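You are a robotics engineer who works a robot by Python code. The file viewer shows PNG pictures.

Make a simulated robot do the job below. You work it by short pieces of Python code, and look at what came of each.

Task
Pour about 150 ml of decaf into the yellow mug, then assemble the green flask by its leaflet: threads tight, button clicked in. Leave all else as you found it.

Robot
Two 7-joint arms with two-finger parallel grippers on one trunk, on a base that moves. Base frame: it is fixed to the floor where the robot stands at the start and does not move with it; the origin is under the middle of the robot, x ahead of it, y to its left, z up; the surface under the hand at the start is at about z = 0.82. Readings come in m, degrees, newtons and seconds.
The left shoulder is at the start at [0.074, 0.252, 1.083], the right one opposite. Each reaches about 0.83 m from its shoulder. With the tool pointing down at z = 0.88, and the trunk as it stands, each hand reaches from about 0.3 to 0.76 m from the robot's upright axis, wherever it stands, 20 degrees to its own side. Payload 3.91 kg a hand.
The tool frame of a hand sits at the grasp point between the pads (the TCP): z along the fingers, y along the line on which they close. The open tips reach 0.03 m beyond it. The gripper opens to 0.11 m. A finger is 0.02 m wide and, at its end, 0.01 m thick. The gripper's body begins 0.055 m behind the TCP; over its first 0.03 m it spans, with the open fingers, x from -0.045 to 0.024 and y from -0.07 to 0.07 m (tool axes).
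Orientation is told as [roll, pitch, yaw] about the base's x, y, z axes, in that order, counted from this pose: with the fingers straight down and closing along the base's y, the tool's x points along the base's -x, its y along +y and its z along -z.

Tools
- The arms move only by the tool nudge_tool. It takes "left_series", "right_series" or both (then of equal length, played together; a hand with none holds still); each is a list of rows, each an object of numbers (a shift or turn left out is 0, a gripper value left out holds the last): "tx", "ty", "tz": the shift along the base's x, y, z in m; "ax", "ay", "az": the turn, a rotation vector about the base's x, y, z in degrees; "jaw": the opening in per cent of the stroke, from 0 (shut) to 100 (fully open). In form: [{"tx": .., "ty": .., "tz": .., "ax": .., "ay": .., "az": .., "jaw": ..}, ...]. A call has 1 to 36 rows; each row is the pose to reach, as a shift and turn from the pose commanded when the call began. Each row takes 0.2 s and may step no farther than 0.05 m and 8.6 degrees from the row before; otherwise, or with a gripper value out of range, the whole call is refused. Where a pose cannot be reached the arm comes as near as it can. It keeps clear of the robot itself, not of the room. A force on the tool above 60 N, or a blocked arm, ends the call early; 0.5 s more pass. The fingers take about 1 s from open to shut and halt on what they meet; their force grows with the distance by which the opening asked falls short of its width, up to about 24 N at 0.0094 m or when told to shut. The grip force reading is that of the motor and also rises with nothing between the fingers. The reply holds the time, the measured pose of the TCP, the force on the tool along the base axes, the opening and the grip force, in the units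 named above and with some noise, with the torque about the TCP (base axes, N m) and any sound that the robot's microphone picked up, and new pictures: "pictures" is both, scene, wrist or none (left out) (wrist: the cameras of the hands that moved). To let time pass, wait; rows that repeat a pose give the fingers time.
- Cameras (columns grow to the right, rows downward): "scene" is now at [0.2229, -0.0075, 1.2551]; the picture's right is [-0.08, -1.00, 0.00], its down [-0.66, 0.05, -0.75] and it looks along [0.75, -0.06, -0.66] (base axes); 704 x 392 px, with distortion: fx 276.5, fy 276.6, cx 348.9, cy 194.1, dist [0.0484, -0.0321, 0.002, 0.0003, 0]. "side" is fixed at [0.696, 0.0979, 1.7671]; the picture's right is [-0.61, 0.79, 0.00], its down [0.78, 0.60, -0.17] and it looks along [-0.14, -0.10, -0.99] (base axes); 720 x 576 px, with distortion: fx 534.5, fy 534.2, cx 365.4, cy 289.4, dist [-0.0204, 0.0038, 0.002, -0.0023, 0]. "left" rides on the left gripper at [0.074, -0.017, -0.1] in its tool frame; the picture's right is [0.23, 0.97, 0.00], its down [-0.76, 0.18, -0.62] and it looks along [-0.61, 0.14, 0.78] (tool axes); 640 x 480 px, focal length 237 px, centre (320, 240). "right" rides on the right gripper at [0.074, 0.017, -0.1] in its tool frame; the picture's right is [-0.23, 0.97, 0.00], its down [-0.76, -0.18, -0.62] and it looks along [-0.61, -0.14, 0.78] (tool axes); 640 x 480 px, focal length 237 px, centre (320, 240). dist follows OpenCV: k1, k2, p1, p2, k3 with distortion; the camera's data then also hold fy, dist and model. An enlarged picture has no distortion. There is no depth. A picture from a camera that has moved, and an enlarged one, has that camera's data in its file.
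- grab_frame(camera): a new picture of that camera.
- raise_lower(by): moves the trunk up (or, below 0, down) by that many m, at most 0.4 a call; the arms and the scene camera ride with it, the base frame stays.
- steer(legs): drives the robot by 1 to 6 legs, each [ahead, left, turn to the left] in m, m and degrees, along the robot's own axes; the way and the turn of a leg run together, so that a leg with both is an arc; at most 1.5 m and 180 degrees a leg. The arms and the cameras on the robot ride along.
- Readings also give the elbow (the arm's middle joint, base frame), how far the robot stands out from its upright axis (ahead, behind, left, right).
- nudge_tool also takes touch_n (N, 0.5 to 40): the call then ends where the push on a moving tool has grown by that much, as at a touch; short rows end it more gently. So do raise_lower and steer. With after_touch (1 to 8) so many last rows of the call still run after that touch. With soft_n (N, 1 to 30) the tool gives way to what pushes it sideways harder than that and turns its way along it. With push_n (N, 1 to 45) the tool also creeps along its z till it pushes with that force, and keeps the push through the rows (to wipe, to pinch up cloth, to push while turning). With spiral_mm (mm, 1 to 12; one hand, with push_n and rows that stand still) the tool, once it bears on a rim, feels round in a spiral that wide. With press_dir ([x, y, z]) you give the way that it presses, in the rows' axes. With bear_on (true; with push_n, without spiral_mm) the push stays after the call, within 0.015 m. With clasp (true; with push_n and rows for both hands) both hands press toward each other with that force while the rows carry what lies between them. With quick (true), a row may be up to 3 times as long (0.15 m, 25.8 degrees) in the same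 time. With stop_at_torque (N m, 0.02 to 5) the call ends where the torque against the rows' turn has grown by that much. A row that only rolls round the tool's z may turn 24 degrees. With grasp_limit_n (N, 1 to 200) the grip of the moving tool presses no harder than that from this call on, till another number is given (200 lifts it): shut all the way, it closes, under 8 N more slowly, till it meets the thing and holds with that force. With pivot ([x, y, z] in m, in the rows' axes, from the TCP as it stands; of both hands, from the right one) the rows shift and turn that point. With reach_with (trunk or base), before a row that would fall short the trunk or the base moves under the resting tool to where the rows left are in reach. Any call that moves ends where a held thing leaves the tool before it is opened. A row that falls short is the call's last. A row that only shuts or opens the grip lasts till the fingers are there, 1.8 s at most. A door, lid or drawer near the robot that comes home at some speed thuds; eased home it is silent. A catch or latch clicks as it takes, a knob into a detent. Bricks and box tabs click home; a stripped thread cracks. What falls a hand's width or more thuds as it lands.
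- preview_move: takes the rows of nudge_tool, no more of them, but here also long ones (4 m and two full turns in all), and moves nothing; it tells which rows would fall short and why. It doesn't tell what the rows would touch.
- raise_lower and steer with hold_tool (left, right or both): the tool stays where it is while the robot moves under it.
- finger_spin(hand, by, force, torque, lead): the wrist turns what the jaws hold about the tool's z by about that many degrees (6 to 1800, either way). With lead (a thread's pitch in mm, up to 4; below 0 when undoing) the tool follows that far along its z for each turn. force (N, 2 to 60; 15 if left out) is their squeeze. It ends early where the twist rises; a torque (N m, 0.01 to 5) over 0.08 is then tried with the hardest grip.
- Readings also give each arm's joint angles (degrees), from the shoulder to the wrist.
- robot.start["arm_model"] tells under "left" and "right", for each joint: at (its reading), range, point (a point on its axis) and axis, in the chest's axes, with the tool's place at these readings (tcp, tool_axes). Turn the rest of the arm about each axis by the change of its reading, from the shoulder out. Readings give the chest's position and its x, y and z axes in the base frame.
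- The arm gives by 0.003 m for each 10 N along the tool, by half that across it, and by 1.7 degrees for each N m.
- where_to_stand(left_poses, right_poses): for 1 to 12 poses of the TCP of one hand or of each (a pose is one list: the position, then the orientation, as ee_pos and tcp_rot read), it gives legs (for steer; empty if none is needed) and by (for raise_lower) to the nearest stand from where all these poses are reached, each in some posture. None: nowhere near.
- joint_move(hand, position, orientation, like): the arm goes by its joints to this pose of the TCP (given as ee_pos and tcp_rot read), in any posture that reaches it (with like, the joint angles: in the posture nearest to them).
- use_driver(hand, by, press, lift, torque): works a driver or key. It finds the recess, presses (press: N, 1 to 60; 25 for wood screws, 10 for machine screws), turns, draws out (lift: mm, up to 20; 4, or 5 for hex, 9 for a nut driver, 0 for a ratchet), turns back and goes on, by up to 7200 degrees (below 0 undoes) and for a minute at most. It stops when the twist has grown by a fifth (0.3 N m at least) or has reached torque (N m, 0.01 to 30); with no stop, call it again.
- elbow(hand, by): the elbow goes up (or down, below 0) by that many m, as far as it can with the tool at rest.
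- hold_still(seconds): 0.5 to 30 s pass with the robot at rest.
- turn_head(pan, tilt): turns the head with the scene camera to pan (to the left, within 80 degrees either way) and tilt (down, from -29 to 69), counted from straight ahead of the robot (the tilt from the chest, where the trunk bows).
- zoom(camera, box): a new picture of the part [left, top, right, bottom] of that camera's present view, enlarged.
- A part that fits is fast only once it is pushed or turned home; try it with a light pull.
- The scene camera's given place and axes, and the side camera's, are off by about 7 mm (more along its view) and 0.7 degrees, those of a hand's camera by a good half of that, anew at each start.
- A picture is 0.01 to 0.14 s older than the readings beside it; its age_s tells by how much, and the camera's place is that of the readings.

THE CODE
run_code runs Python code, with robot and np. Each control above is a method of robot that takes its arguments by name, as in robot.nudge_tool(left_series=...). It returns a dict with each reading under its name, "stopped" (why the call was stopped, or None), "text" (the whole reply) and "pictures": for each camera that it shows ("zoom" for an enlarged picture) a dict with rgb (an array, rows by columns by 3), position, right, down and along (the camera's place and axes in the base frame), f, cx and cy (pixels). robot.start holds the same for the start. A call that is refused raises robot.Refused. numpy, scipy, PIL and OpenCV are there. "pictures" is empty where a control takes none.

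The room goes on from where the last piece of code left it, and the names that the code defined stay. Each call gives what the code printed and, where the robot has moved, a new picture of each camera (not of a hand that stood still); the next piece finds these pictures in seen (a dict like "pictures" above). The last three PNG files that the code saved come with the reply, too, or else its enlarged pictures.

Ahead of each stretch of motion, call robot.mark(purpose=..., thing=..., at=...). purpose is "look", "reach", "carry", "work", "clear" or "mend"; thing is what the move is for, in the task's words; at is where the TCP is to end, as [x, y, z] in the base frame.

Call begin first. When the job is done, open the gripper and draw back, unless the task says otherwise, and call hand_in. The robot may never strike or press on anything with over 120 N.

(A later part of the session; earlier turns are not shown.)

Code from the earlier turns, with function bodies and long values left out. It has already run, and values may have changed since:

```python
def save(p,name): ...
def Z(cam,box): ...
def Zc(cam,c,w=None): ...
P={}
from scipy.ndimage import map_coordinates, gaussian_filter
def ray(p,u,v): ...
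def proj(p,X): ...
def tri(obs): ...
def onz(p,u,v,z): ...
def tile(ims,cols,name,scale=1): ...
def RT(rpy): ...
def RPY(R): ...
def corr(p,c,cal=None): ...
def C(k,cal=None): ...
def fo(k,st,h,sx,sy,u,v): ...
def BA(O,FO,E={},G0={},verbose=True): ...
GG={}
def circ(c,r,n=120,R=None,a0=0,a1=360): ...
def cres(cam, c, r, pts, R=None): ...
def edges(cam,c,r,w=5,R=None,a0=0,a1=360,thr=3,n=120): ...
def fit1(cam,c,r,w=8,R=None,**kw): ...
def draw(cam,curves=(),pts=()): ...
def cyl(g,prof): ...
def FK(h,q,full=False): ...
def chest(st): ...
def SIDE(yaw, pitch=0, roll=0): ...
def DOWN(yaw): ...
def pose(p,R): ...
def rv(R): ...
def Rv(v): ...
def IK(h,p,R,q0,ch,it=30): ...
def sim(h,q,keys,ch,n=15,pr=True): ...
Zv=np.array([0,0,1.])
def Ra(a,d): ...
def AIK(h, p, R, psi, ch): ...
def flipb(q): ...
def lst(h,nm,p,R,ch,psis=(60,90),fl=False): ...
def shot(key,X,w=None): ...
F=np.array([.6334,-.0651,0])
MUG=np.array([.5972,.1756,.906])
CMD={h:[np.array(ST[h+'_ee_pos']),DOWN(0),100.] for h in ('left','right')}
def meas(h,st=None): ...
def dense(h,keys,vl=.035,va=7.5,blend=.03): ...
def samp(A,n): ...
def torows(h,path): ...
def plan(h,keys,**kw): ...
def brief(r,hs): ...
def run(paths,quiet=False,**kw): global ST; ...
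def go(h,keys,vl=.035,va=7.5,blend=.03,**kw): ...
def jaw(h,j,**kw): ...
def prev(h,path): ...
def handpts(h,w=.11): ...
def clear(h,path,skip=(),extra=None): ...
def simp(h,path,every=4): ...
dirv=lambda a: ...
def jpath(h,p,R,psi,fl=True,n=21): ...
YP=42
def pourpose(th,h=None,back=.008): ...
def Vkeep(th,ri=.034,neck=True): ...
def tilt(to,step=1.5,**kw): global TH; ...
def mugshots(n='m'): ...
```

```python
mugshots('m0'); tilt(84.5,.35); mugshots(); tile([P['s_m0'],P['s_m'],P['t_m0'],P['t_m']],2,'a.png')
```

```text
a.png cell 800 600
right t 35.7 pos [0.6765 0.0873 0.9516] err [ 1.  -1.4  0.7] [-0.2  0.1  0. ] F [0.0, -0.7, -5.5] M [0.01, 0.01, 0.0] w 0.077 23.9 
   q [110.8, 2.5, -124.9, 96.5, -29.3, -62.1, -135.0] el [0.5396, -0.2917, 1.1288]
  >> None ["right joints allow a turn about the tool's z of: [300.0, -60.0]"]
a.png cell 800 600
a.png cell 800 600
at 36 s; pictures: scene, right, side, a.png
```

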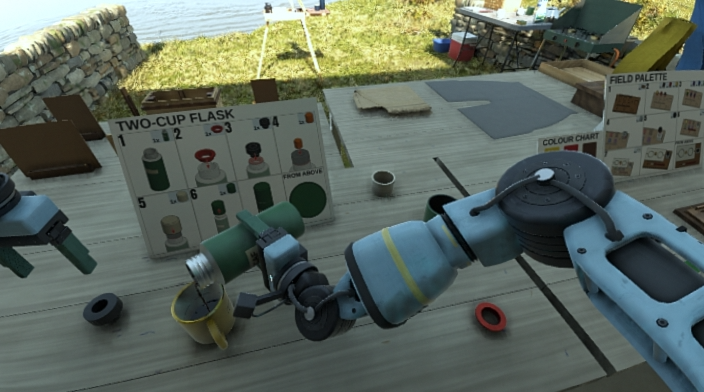

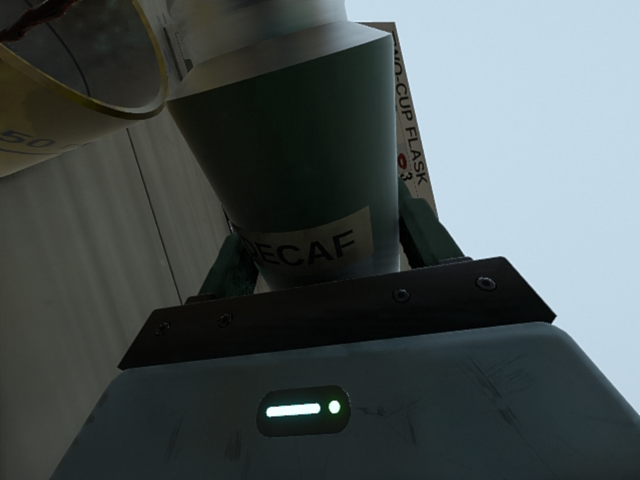

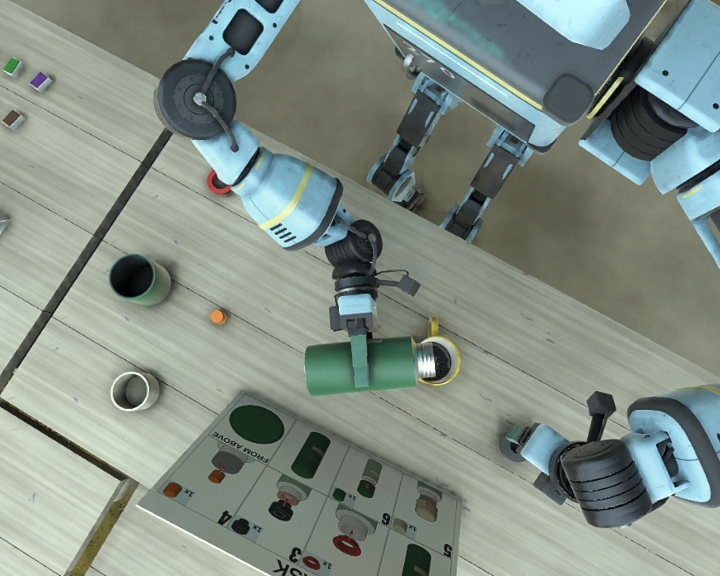

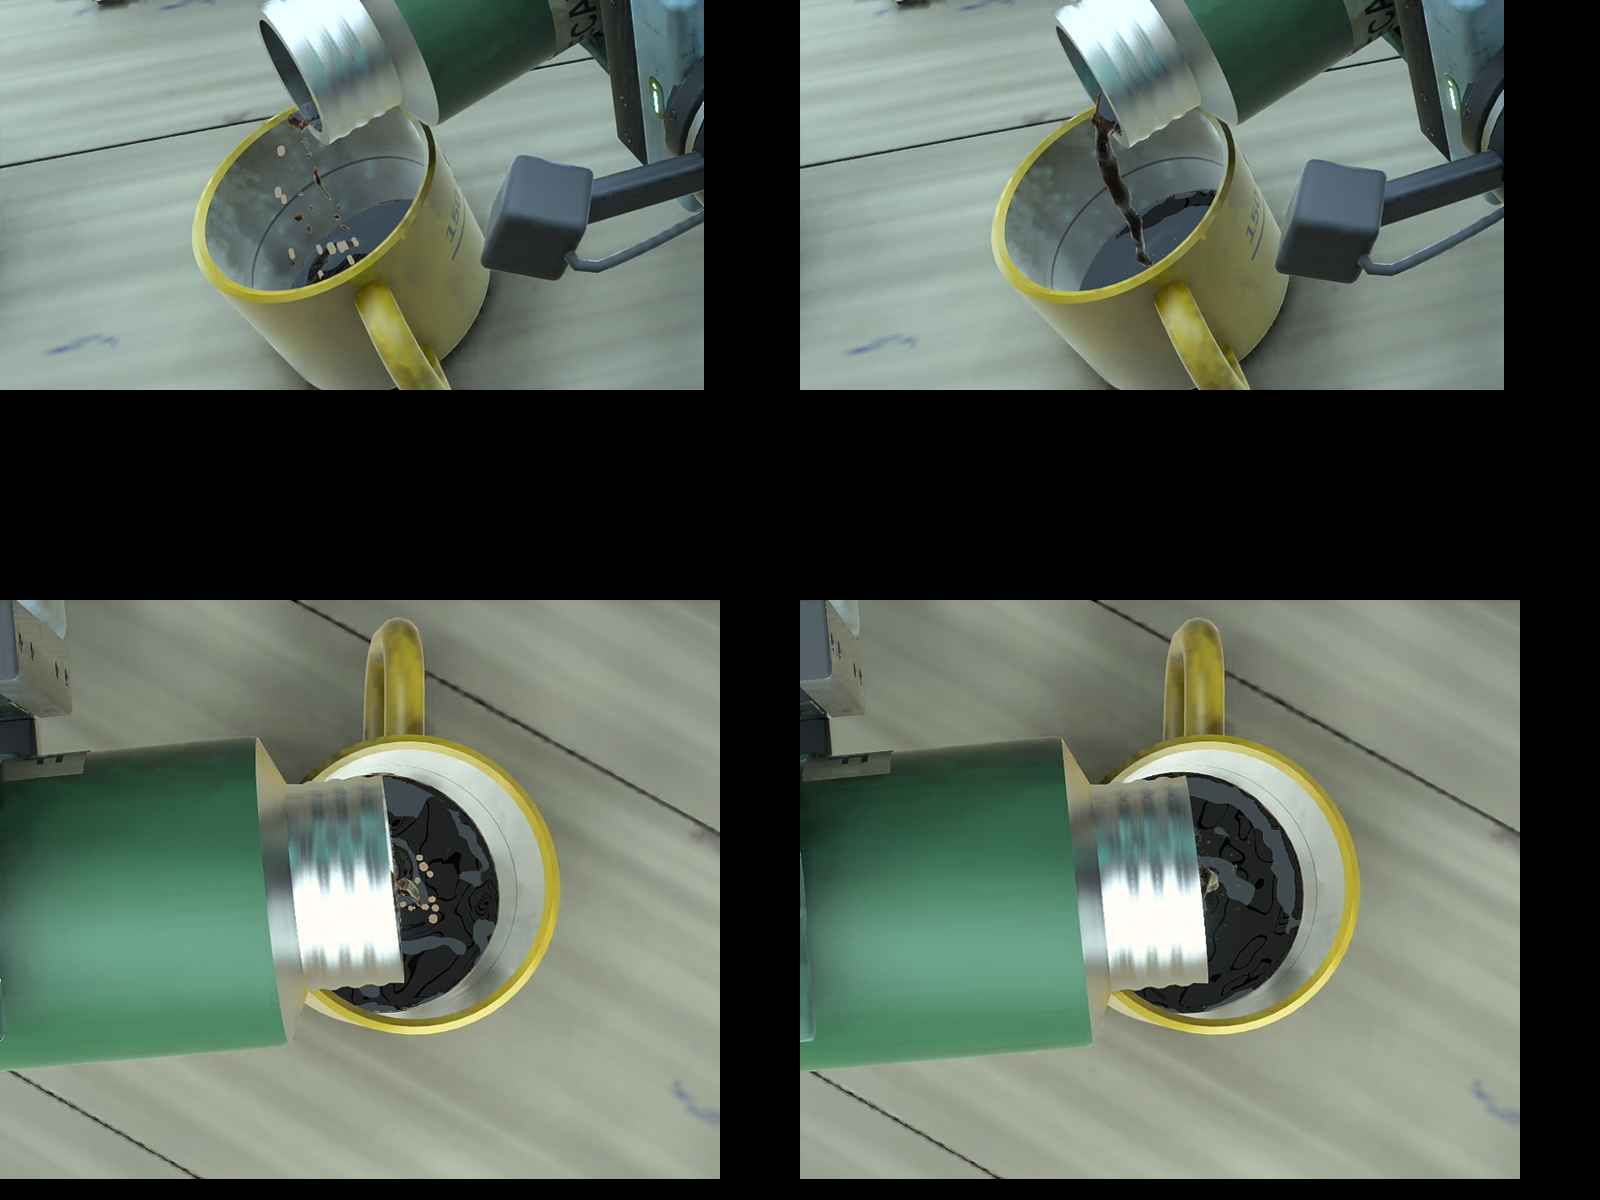

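```python
def ms(n): P[n]=Zc('scene',(203,303),117)
ms('s_m0'); tilt(86.5,.35); ms('s_m'); tile([P['s_m0'],P['s_m']],2,'a.png')
```

```text
right t 41.4 pos [0.6756 0.0896 0.9535] err [ 0.5  0.5 -0. ] [ 0.3  0.3 -0. ] F [-0.4, 0.6, -4.8] M [0.02, -0.02, 0.0] w 0.077 24.0 
   q [111.4, 2.3, -125.2, 96.9, -28.9, -62.6, -136.4] el [0.5375, -0.2879, 1.1323]
  >> None ["right joints allow a turn about the tool's z of: [300.0, -60.0]"]
a.png cell 800 400
at 42 s; pictures: scene, side, a.png
```

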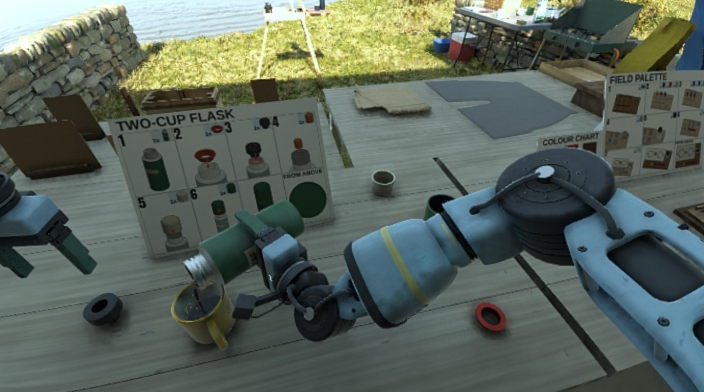

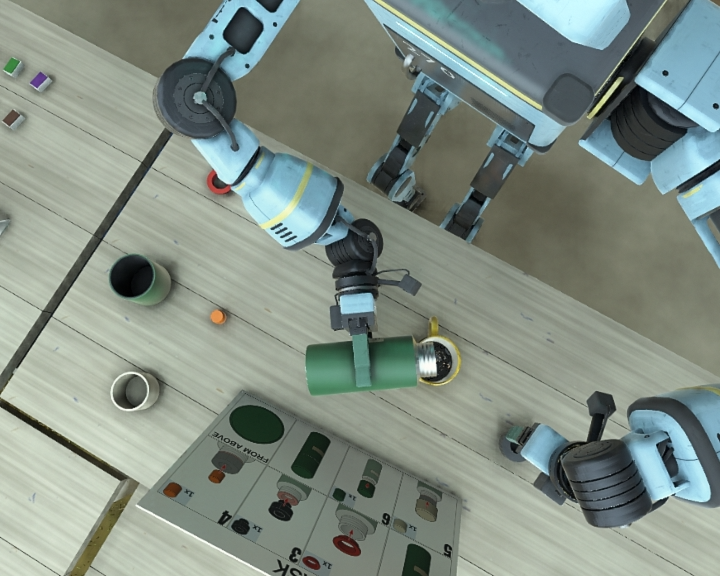

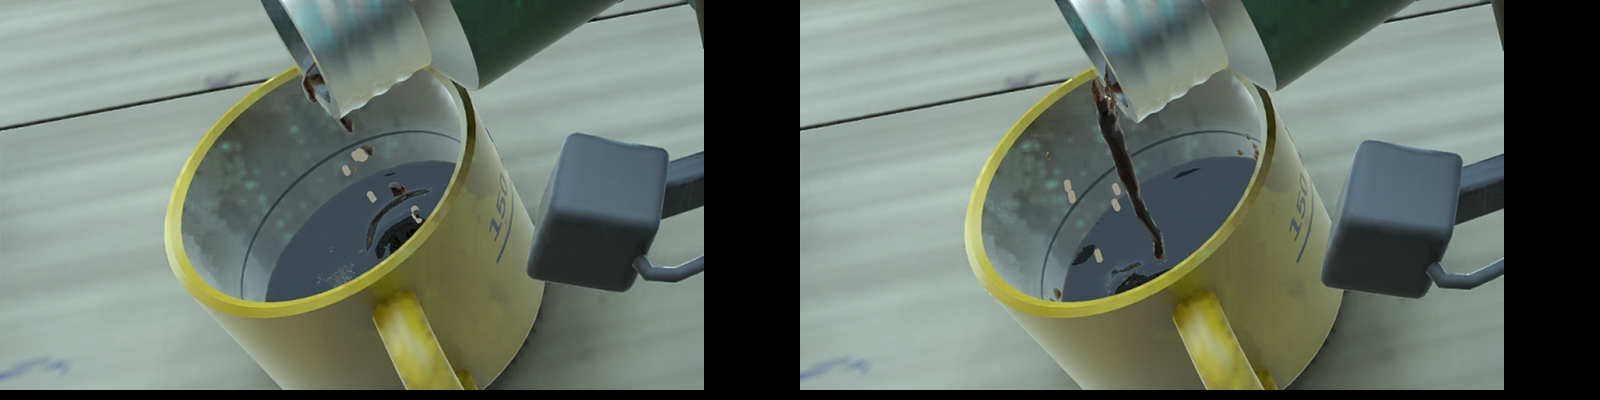

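```python
ms('s_m'); cam=C('s_m')
def wall(cam,angs=(25,30,35,40,45,50,55)):
    z=np.arange(.82,.89,.0002); out=[]
    for a in angs:
        rr=np.interp(z,[.825,.906],[.0337,.0365]); X=np.array([.5978,.1759,0])+np.outer(rr,dirv(a))+np.outer(z,Zv); uv=proj(cam,X)
        out.append(np.stack([map_coordinates(cam['rgb'][...,k].astype(float),[uv[:,1],uv[:,0]],order=1) for k in range(3)],1))
    return np.array(out).transpose(1,0,2)[::-1].astype(np.uint8)
A=np.arange(-10,90,.5)
tile([cam,np.hstack([wall(C('s2_mug'),A),wall(C('s_m0'),A),wall(cam,A)])],2,'a.png')
```

```text
a.png cell 800 400
at 45 s; pictures: a.png
```

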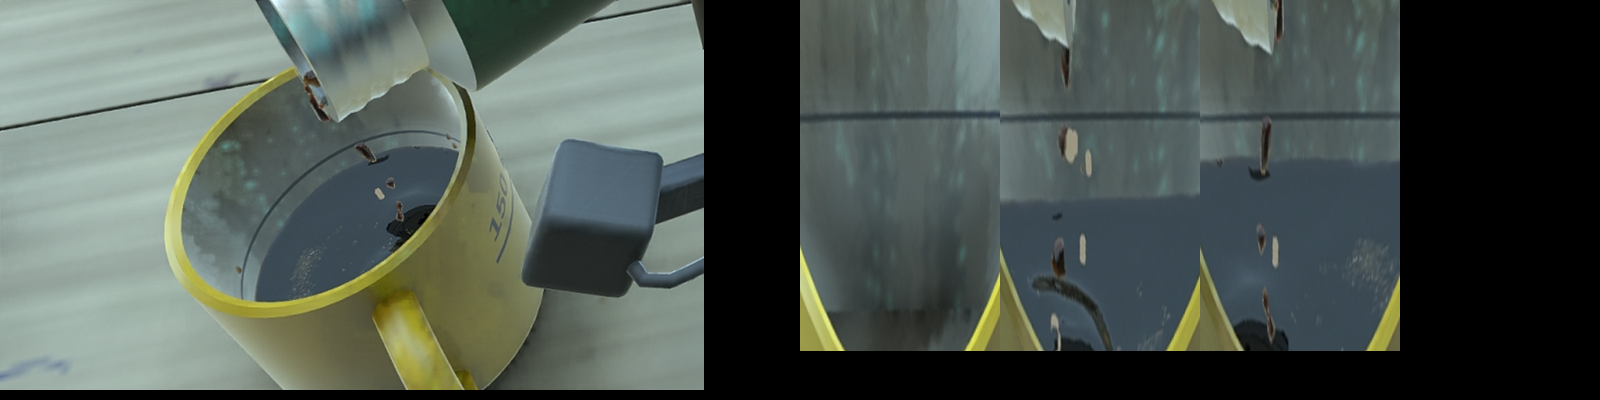

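```python
tilt(88.9,.4); ST=robot.hold_still(seconds=2); ms('s_m'); cam=C('s_m')
tile([cam,np.hstack([wall(C('s2_mug'),A),wall(cam,A)])],2,'a.png')
```

```text
right t 50.1 pos [0.6752 0.0902 0.9557] err [ 0.7  0.4 -0.9] [-0.1  0.1 -0.1] F [-0.3, 0.1, -5.9] M [0.01, -0.01, -0.01] w 0.077 24.1 
   q [112.4, 1.7, -125.7, 97.1, -27.9, -62.9, -138.7] el [0.5388, -0.2868, 1.1372]
  >> None ["right joints allow a turn about the tool's z of: [300.0, -50.0]"]
a.png cell 800 400
at 52 s; pictures: scene, side, a.png
```

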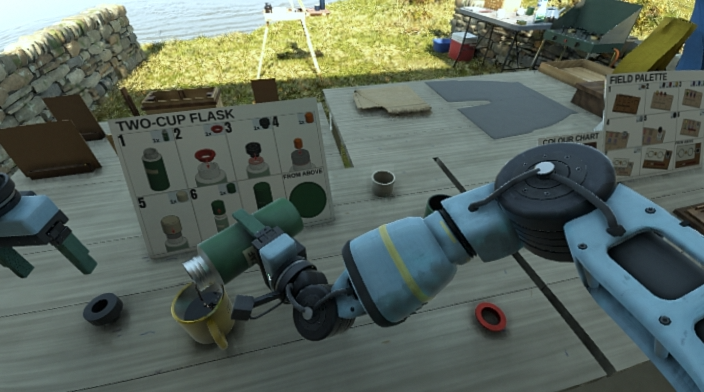

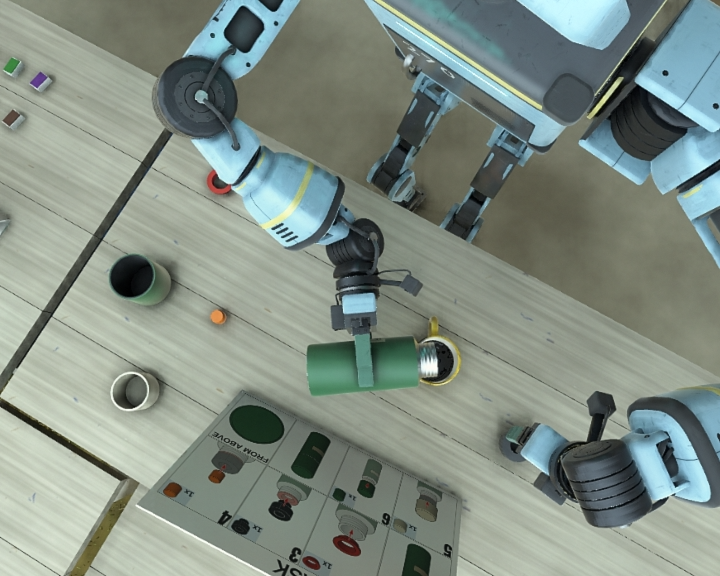

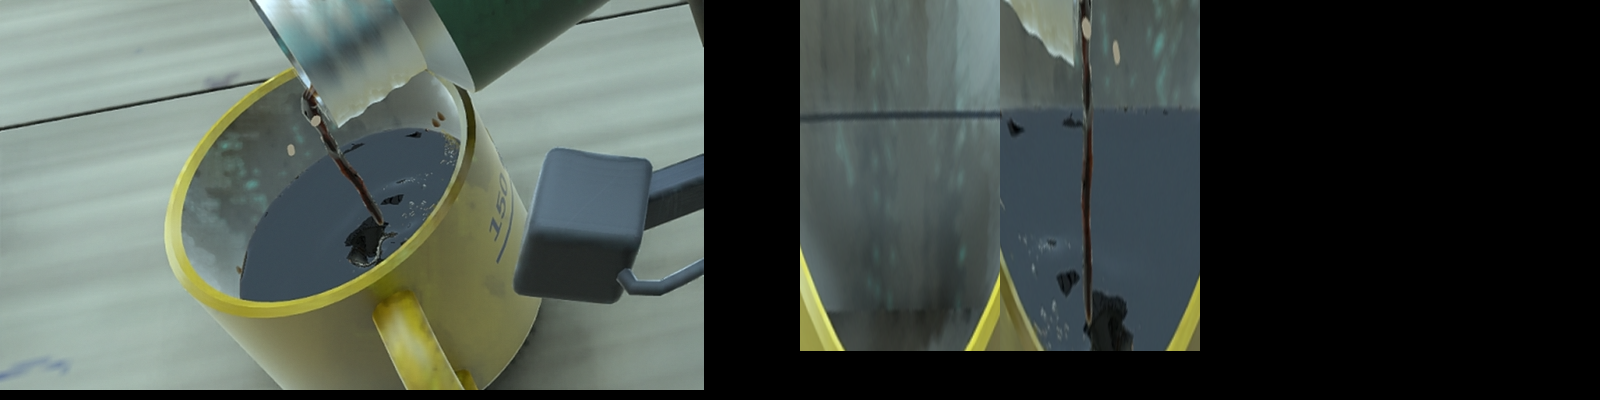

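```python
r=run({'right':[(*pourpose(t),None) for t in (87,84,80,76,72,68,64,60,56,52)]})
robot.mark(purpose='carry',thing='green flask',at=[.6334,-.0651,.904])
keys=[(*pourpose(40),),(F+Zv*.935+.008*dirv(YP+90),SIDE(YP)),(F+Zv*.909,SIDE(YP),None,.6)]
r=go('right',keys,vl=.022,va=5)
ms('s_m'); cam=C('s_m'); b=shot('t_m',MUG,200)
tile([cam,np.hstack([wall(C('s2_mug'),A),wall(cam,A)]),b],2,'a.png')
```

```text
right t 58.2 pos [0.6701 0.0961 0.9246] err [ 0.4  1.  -0.6] [ 0.1 -0.2 -0.2] F [1.3, 0.0, -3.8] M [0.0, 0.02, 0.03] w 0.077 24.2 
   q [99.4, 5.1, -116.6, 93.1, -35.8, -57.9, -110.8] el [0.5277, -0.3047, 1.0684]
  >> None ["right joints allow a turn about the tool's z of: [280.0, -90.0]"]
right t 61.6 pos [ 0.6335 -0.0646  0.9091] err [0.1 0.5 0.1] [-0.2 -0.2  0. ] F [-0.5, 0.1, -4.9] M [-0.01, -0.02, -0.02] w 0.077 23.5 
   q [85.9, 36.5, -106.4, 114.1, -53.6, -48.0, -65.0] el [0.4556, -0.4743, 1.0219]
  >> None ["right joints allow a turn about the tool's z of: [360.0, -130.0]"]
a.png cell 800 600
at 62 s; pictures: scene, right, side, a.png
```

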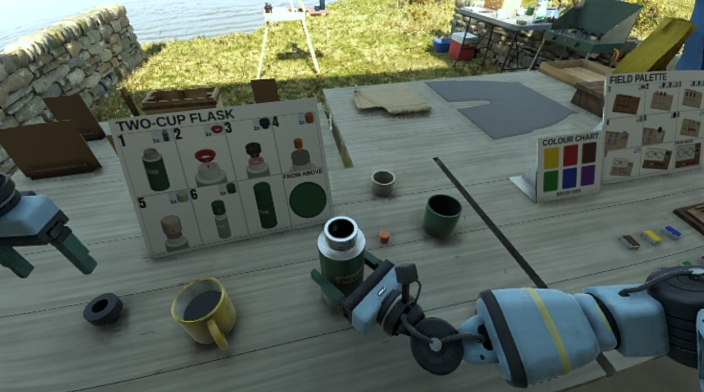

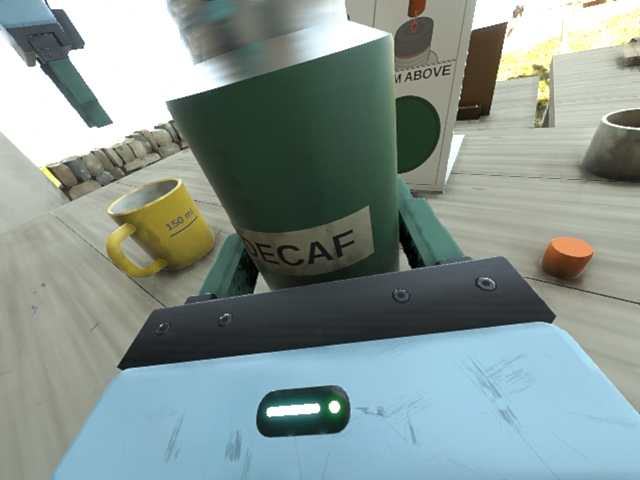

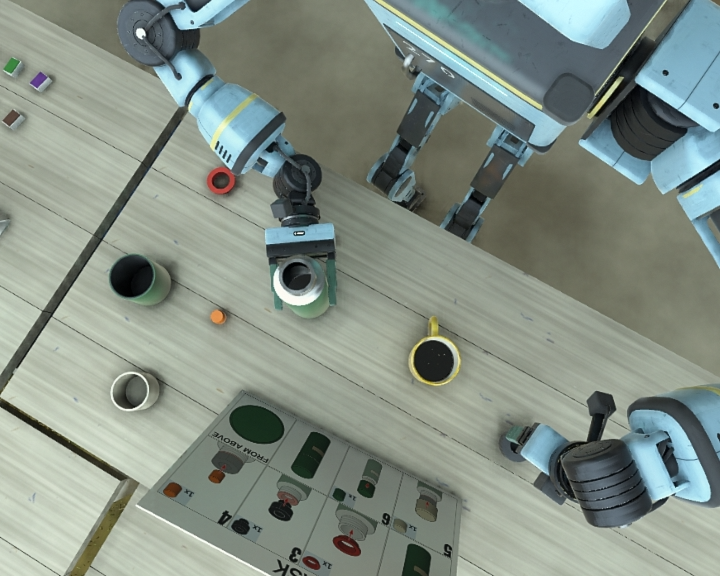

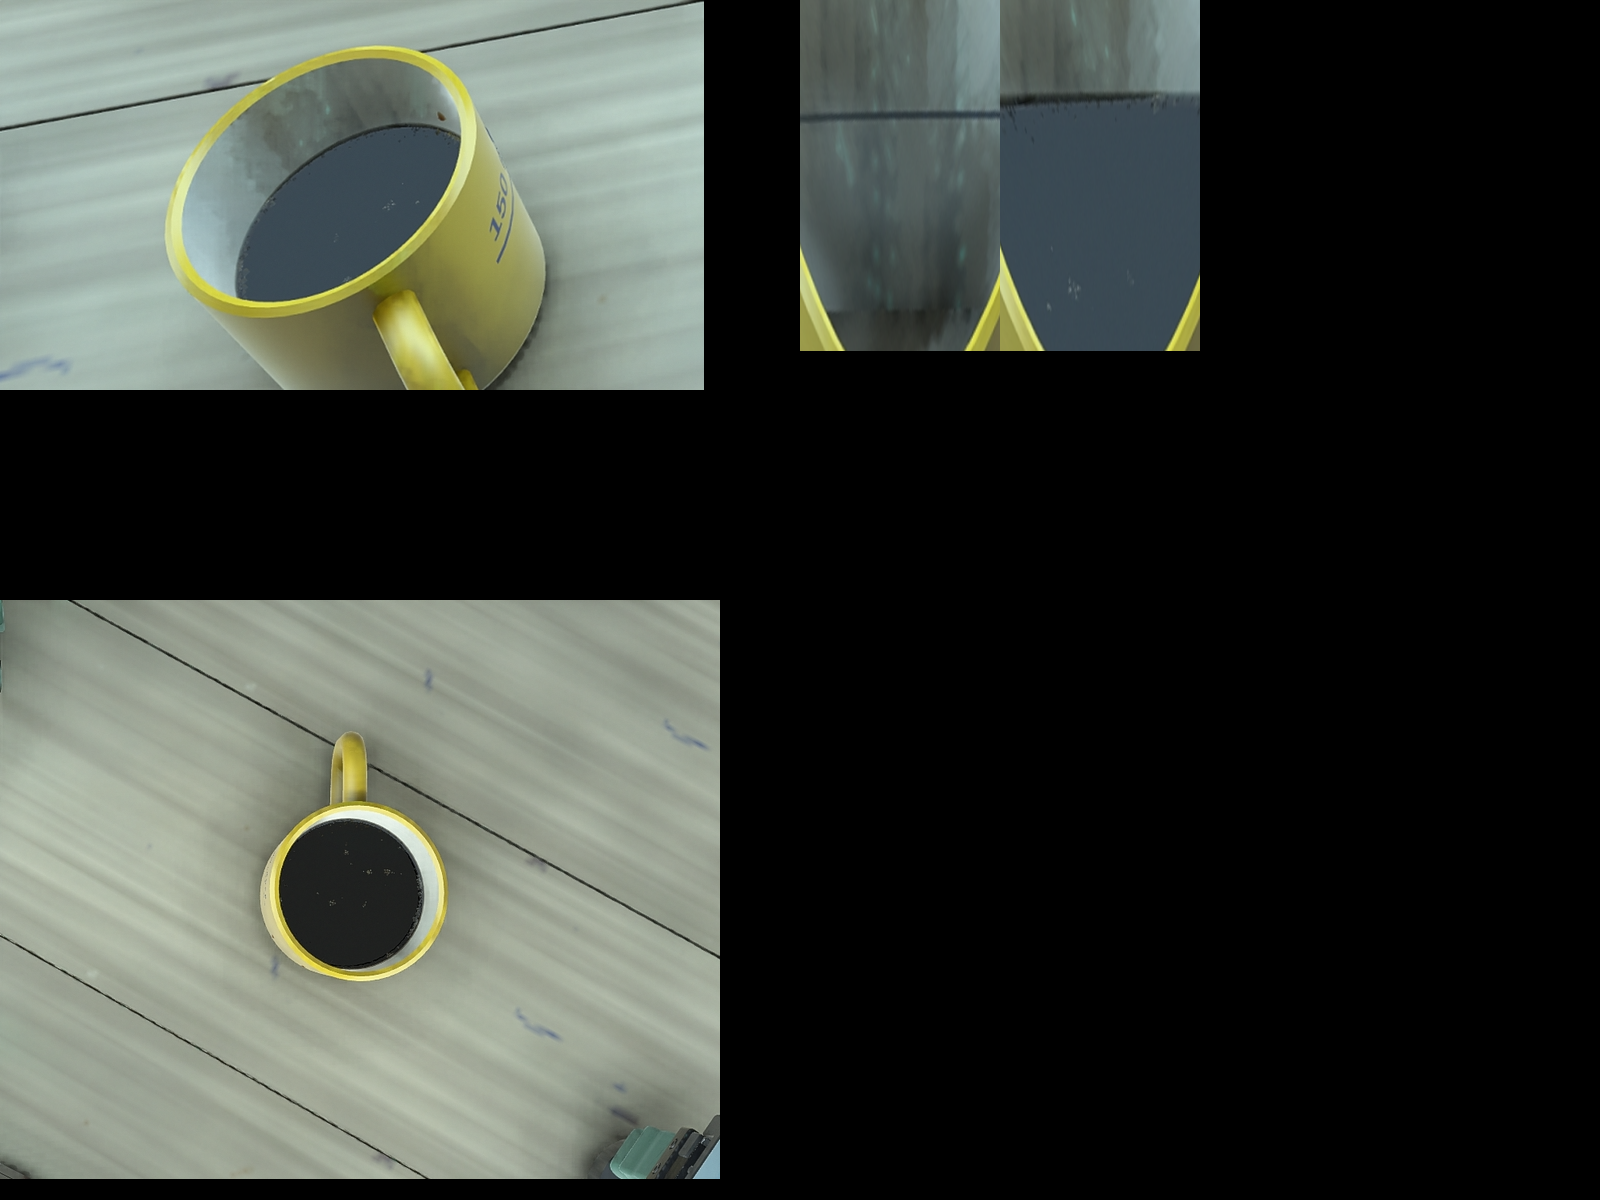

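```python
def line(h,d,step=.002,j=None):
    d=np.array(d,float); n=int(np.ceil(np.linalg.norm(d)/step)); return [(CMD[h][0]+d*(i+1)/n,CMD[h][1],j) for i in range(n)]
r=run({'right':line('right',[0,0,-.007],.0015)},touch_n=6)
RING=np.array([.5616,-.3291,0])
keys=[(F+Zv*.925-.075*dirv(YP),SIDE(YP,10),100),([.565,-.22,.93],SIDE(30,55),90),(RING+Zv*.89,SIDE(15,90),70)]
path=plan('right',keys); clear('right',[(p,R,max(j,100 if i<6 else 0)) for i,(p,R,j) in enumerate(path)]); simp('right',path+[(RING+Zv*.853,SIDE(15,90),70),(RING+Zv*.95,SIDE(15,90),70),([.6,-.2,1.06],SIDE(15,90),70),(F+Zv*1.06,SIDE(15,90),70)],1)
```

```text
right t 63.5 pos [ 0.6336 -0.0664  0.9029] err [0. 0. 0.] [-0.1 -0.2 -0. ] F [-0.1, -0.9, -3.1] M [0.05, 0.0, -0.02] w 0.077 24.1 
   q [85.2, 36.4, -106.2, 113.4, -54.5, -47.8, -64.3] el [0.4548, -0.4758, 1.0208]
  >> stopped in row 5 (right hand): the force on the tool changed by as much as was asked; the commanded pose now lies on the row's line, as far along as the tool got ["right joints allow a turn about the tool's z of: [360.0, -130.0]", "stopped in row 5 (right hand): the force on the tool changed by as much as was asked; the commanded pose now lies on the row's line, as far along as the tool got"]
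{'table': (0.029, 0), 'flask': (0.016, 0), 'ring': (0.03, 15)}
0 [  86.   38. -107.  116.  -53.  -48.  -66.] [ 0.45 -0.48  1.02] 0.0
1 [  88.   42. -109.  123.  -47.  -48.  -71.] [ 0.44 -0.5   1.04] 0.0
2 [  91.   47. -111.  130.  -39.  -49.  -76.] [ 0.43 -0.52  1.06] 0.0
3 [  95.   50. -113.  135.  -29.  -50.  -81.] [ 0.43 -0.54  1.08] 0.0
4 [ 101.   52. -115.  138.  -17.  -50.  -86.] [ 0.43 -0.55  1.1 ] 0.0
5 [ 107.   53. -117.  140.   -5.  -51.  -90.] [ 0.42 -0.55  1.12] 0.0
6 [ 113.   54. -119.  141.    8.  -52.  -94.] [ 0.42 -0.55  1.15] 0.0
7 [ 119.   54. -121.  141.   20.  -52.  -98.] [ 0.42 -0.56  1.17] 0.0
8 [ 125.   54. -123.  141.   33.  -53. -102.] [ 0.42 -0.56  1.19] 0.0
9 [ 130.   54. -126.  139.   44.  -53. -107.] [ 0.42 -0.56  1.2 ] 0.0
10 [ 133.   54. -128.  137.   54.  -53. -112.] [ 0.41 -0.56  1.22] 0.0
11 [ 135.   55. -130.  134.   64.  -54. -117.] [ 0.41 -0.56  1.22] 0.0
12 [ 136.   54. -132.  130.   73.  -55. -122.] [ 0.41 -0.56  1.23] 0.0
13 [ 137.   54. -133.  126.   81.  -58. -127.] [ 0.41 -0.56  1.23] 0.0
14 [ 137.   54. -134.  123.   87.  -61. -131.] [ 0.41 -0.56  1.23] 0.0
15 [ 137.   54. -134.  122.   88.  -62. -132.] [ 0.41 -0.56  1.23] 0.0
16 [ 132.   52. -135.  119.   84.  -57. -130.] [ 0.43 -0.55  1.21] 0.0
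17 [ 145.   56. -132.  123.   96.  -68. -135.] [ 0.39 -0.56  1.25] 0.0
18 [ 149.   34. -118.  110.  115.  -75. -129.] [ 0.45 -0.46  1.32] 0.0
19 [ 143.   11. -113.   90.  120.  -75. -126.] [ 0.5  -0.34  1.31] 0.0
at 63 s; pictures: scene, right, side
```

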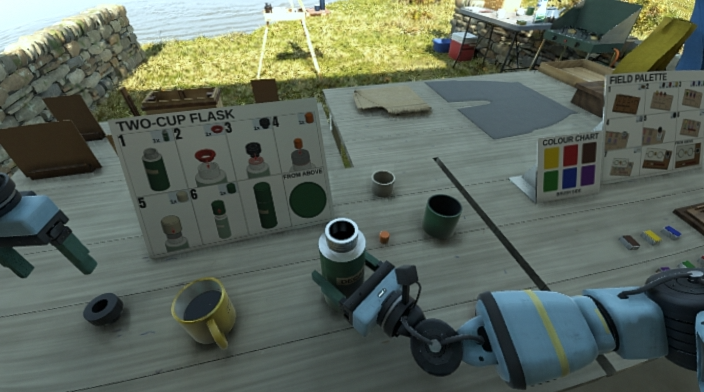

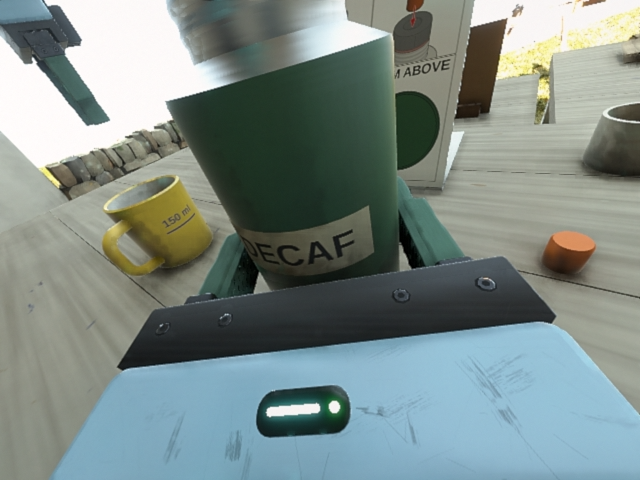

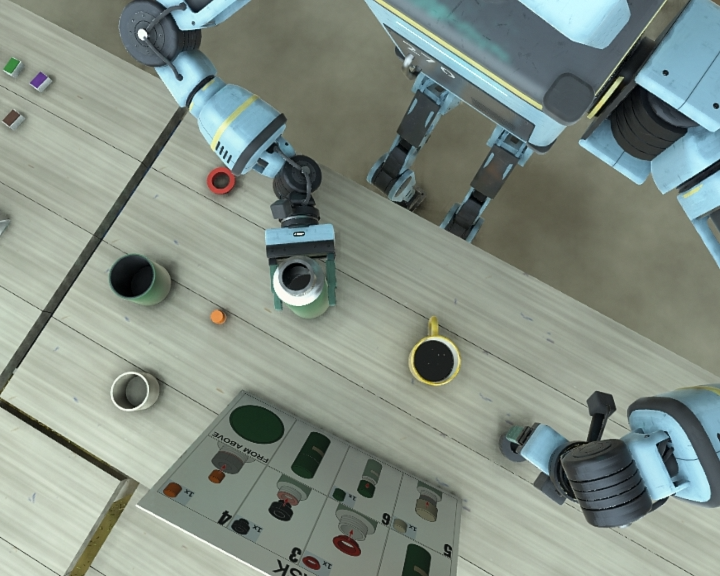

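```python
CMD['right'][0]=F+Zv*.9029
def run(paths,quiet=False,**kw):
    global ST
    r=robot.nudge_tool(**{h+'_series':torows(h,p) for h,p in paths.items()},**kw); ST=r
    for h,p in paths.items():
        j=p[-1][2] if p[-1][2] is not None else CMD[h][2]
        if r['stopped']:
            d=np.array(p[-1][0])-CMD[h][0]; m=meas(h)[0]
            if 'touch_n' in kw and d@d>1e-9: m=CMD[h][0]+d*((m-CMD[h][0])@d)/(d@d)
            CMD[h]=[m,meas(h)[1] if np.linalg.norm(rv(p[-1][1]@CMD[h][1].T))>1e-3 else CMD[h][1],j]
        else: CMD[h]=[np.array(p[-1][0]),p[-1][1],j]
    if not quiet or r['stopped']: brief(r,paths)
    return r
robot.mark(purpose='clear',thing='green flask',at=(F+Zv*.925-.075*dirv(YP)).tolist())
jaw('right',100,quiet=True)
robot.mark(purpose='reach',thing='red ring',at=(RING+Zv*.857).tolist())
RD=SIDE(15,90)
r=go('right',[(F+Zv*.925-.075*dirv(YP),SIDE(YP,10),100),([.57,-.22,.93],SIDE(30,55),100),(RING+Zv*.885,RD,68)])
a=shot('r_ring5',RING+Zv*.833,160); c,rr,_=fit1(a,RING+Zv*.833,.0167,20); p,R=meas('right'); print(c,rr,R.T@(c-p))
c2,rr,_=fit1(a,c,.0258,12);print(c2,rr)
for k in ['s5_neck','t5_neck']:
    cam=shot(k,GG['neck'][:3]); print(fit1(cam,GG['neck'][:3],.021,10)[:2])
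tile([draw(a,[circ(c,.0167)]),cam],2,'a.png')
```

```text
right t 68.0 pos [ 0.5614 -0.3282  0.8864] err [-0.2  0.9  1.4] [ 0.2 -0.   0.1] F [-0.1, -0.5, -0.4] M [0.02, 0.04, -0.01] w 0.074 0.1 
   q [129.9, 56.6, -125.6, 121.5, 85.7, -66.3, -132.0] el [0.4107, -0.5656, 1.2014]
  >> None ["right joints allow a turn about the tool's z of: [300.0, -40.0]"]
[ 0.5602 -0.3307  0.833 ] 0.016710941583932153 [-0.0019  0.0023  0.0534]
[ 0.5607 -0.3308  0.833 ] 0.026061759843378846
(array([ 0.634 , -0.0658,  1.0107]), np.float64(0.020930001003855513))
(array([ 0.6344, -0.0659,  1.0107]), np.float64(0.020957200908179652))
a.png cell 800 600
at 68 s; pictures: scene, right, side, a.png
```

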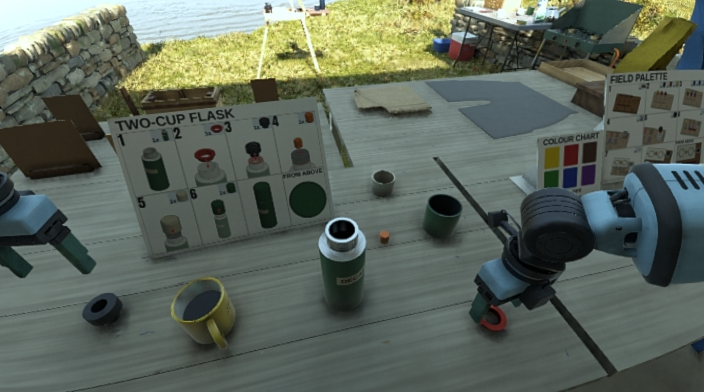

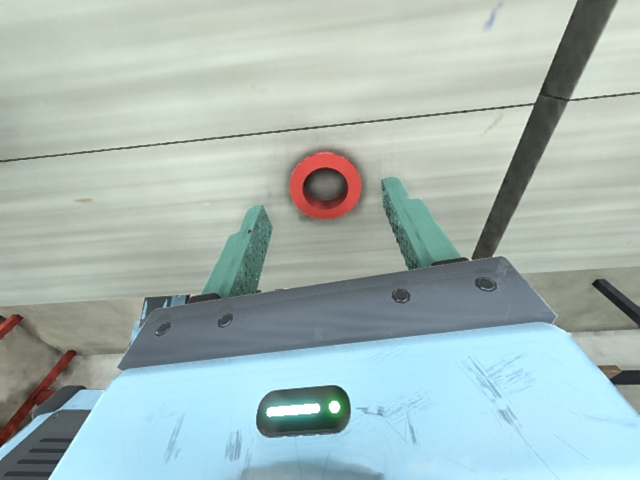

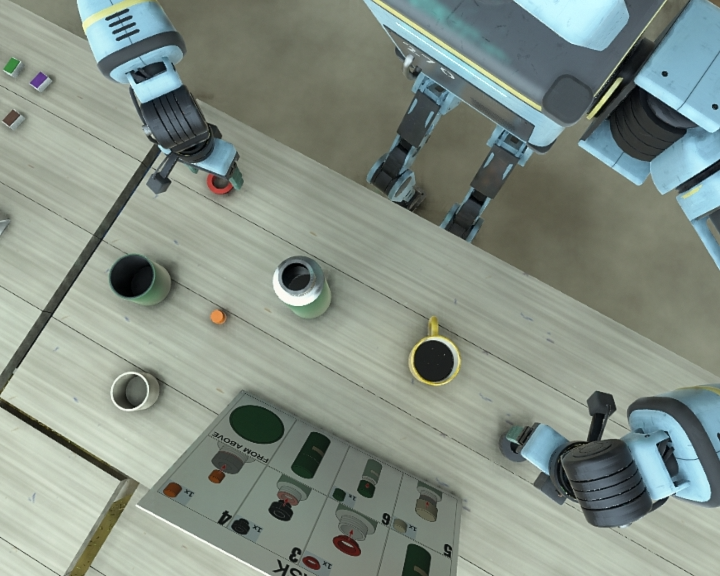

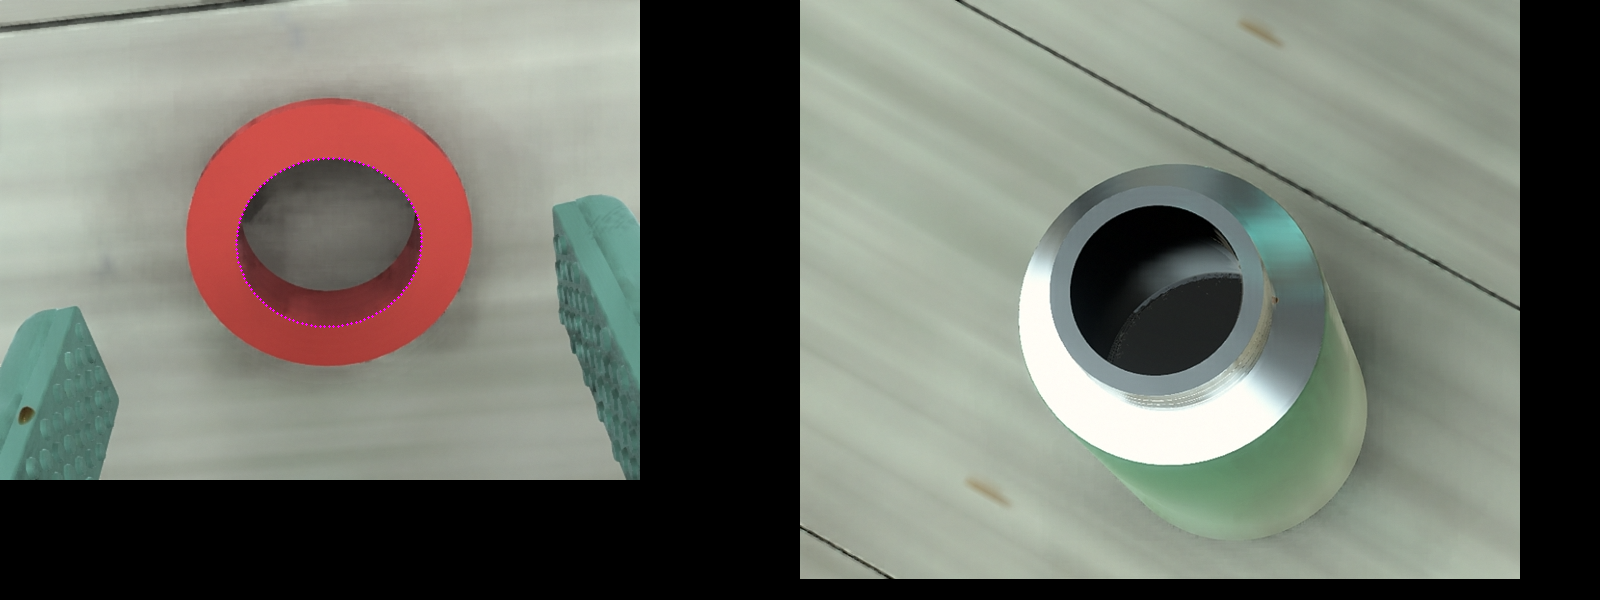

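```python
F=np.array([.6340,-.0658,0]); RING=np.array([.5608,-.3300,0])
r=go('right',[(RING+Zv*.8565,RD,62)],vl=.015)
r=jaw('right',0)
p,R=meas('right')
a=shot('r_ring6',RING+Zv*.833,160); c,rr,_=fit1(a,RING+Zv*.833,.0167,20); print(c,rr,R.T@(c-p))
b=shot('s_ring6',RING+Zv*.833); c1,rr,_=fit1(b,RING+Zv*.833,.0167,10); print(c1,rr,R.T@(c1-p))
tile([draw(a,[circ(c,.0167)]),draw(b,[circ(c1,.0167)])],2,'a.png')
```

```text
right t 69.2 pos [ 0.5613 -0.3299  0.8567] err [0.5 0.1 0.2] [0.1 0.  0.1] F [0.5, 0.3, -0.2] M [-0.01, 0.02, -0.01] w 0.0682 0.1 
   q [125.9, 55.7, -126.4, 119.9, 82.2, -63.5, -131.1] el [0.4128, -0.5615, 1.187]
  >> None ["right joints allow a turn about the tool's z of: [300.0, -40.0]"]
right t 70.2 pos [ 0.5614 -0.3299  0.8565] err [0.6 0.1 0. ] [0.1 0.  0.1] F [0.4, -0.5, 0.2] M [0.03, -0.02, -0.03] w 0.0505 24.5 
   q [125.8, 55.7, -126.4, 119.9, 82.1, -63.5, -131.1] el [0.4128, -0.5615, 1.187]
  >> None ["right joints allow a turn about the tool's z of: [300.0, -40.0]"]
[ 0.5588 -0.3303  0.833 ] 0.01687764279286032 [-0.0027 -0.0003  0.0235]
[ 0.5623 -0.3289  0.833 ] 0.016602844217600464 [ 0.0011 -0.0007  0.0235]
a.png cell 800 500
at 70 s; pictures: scene, right, side, a.png
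```

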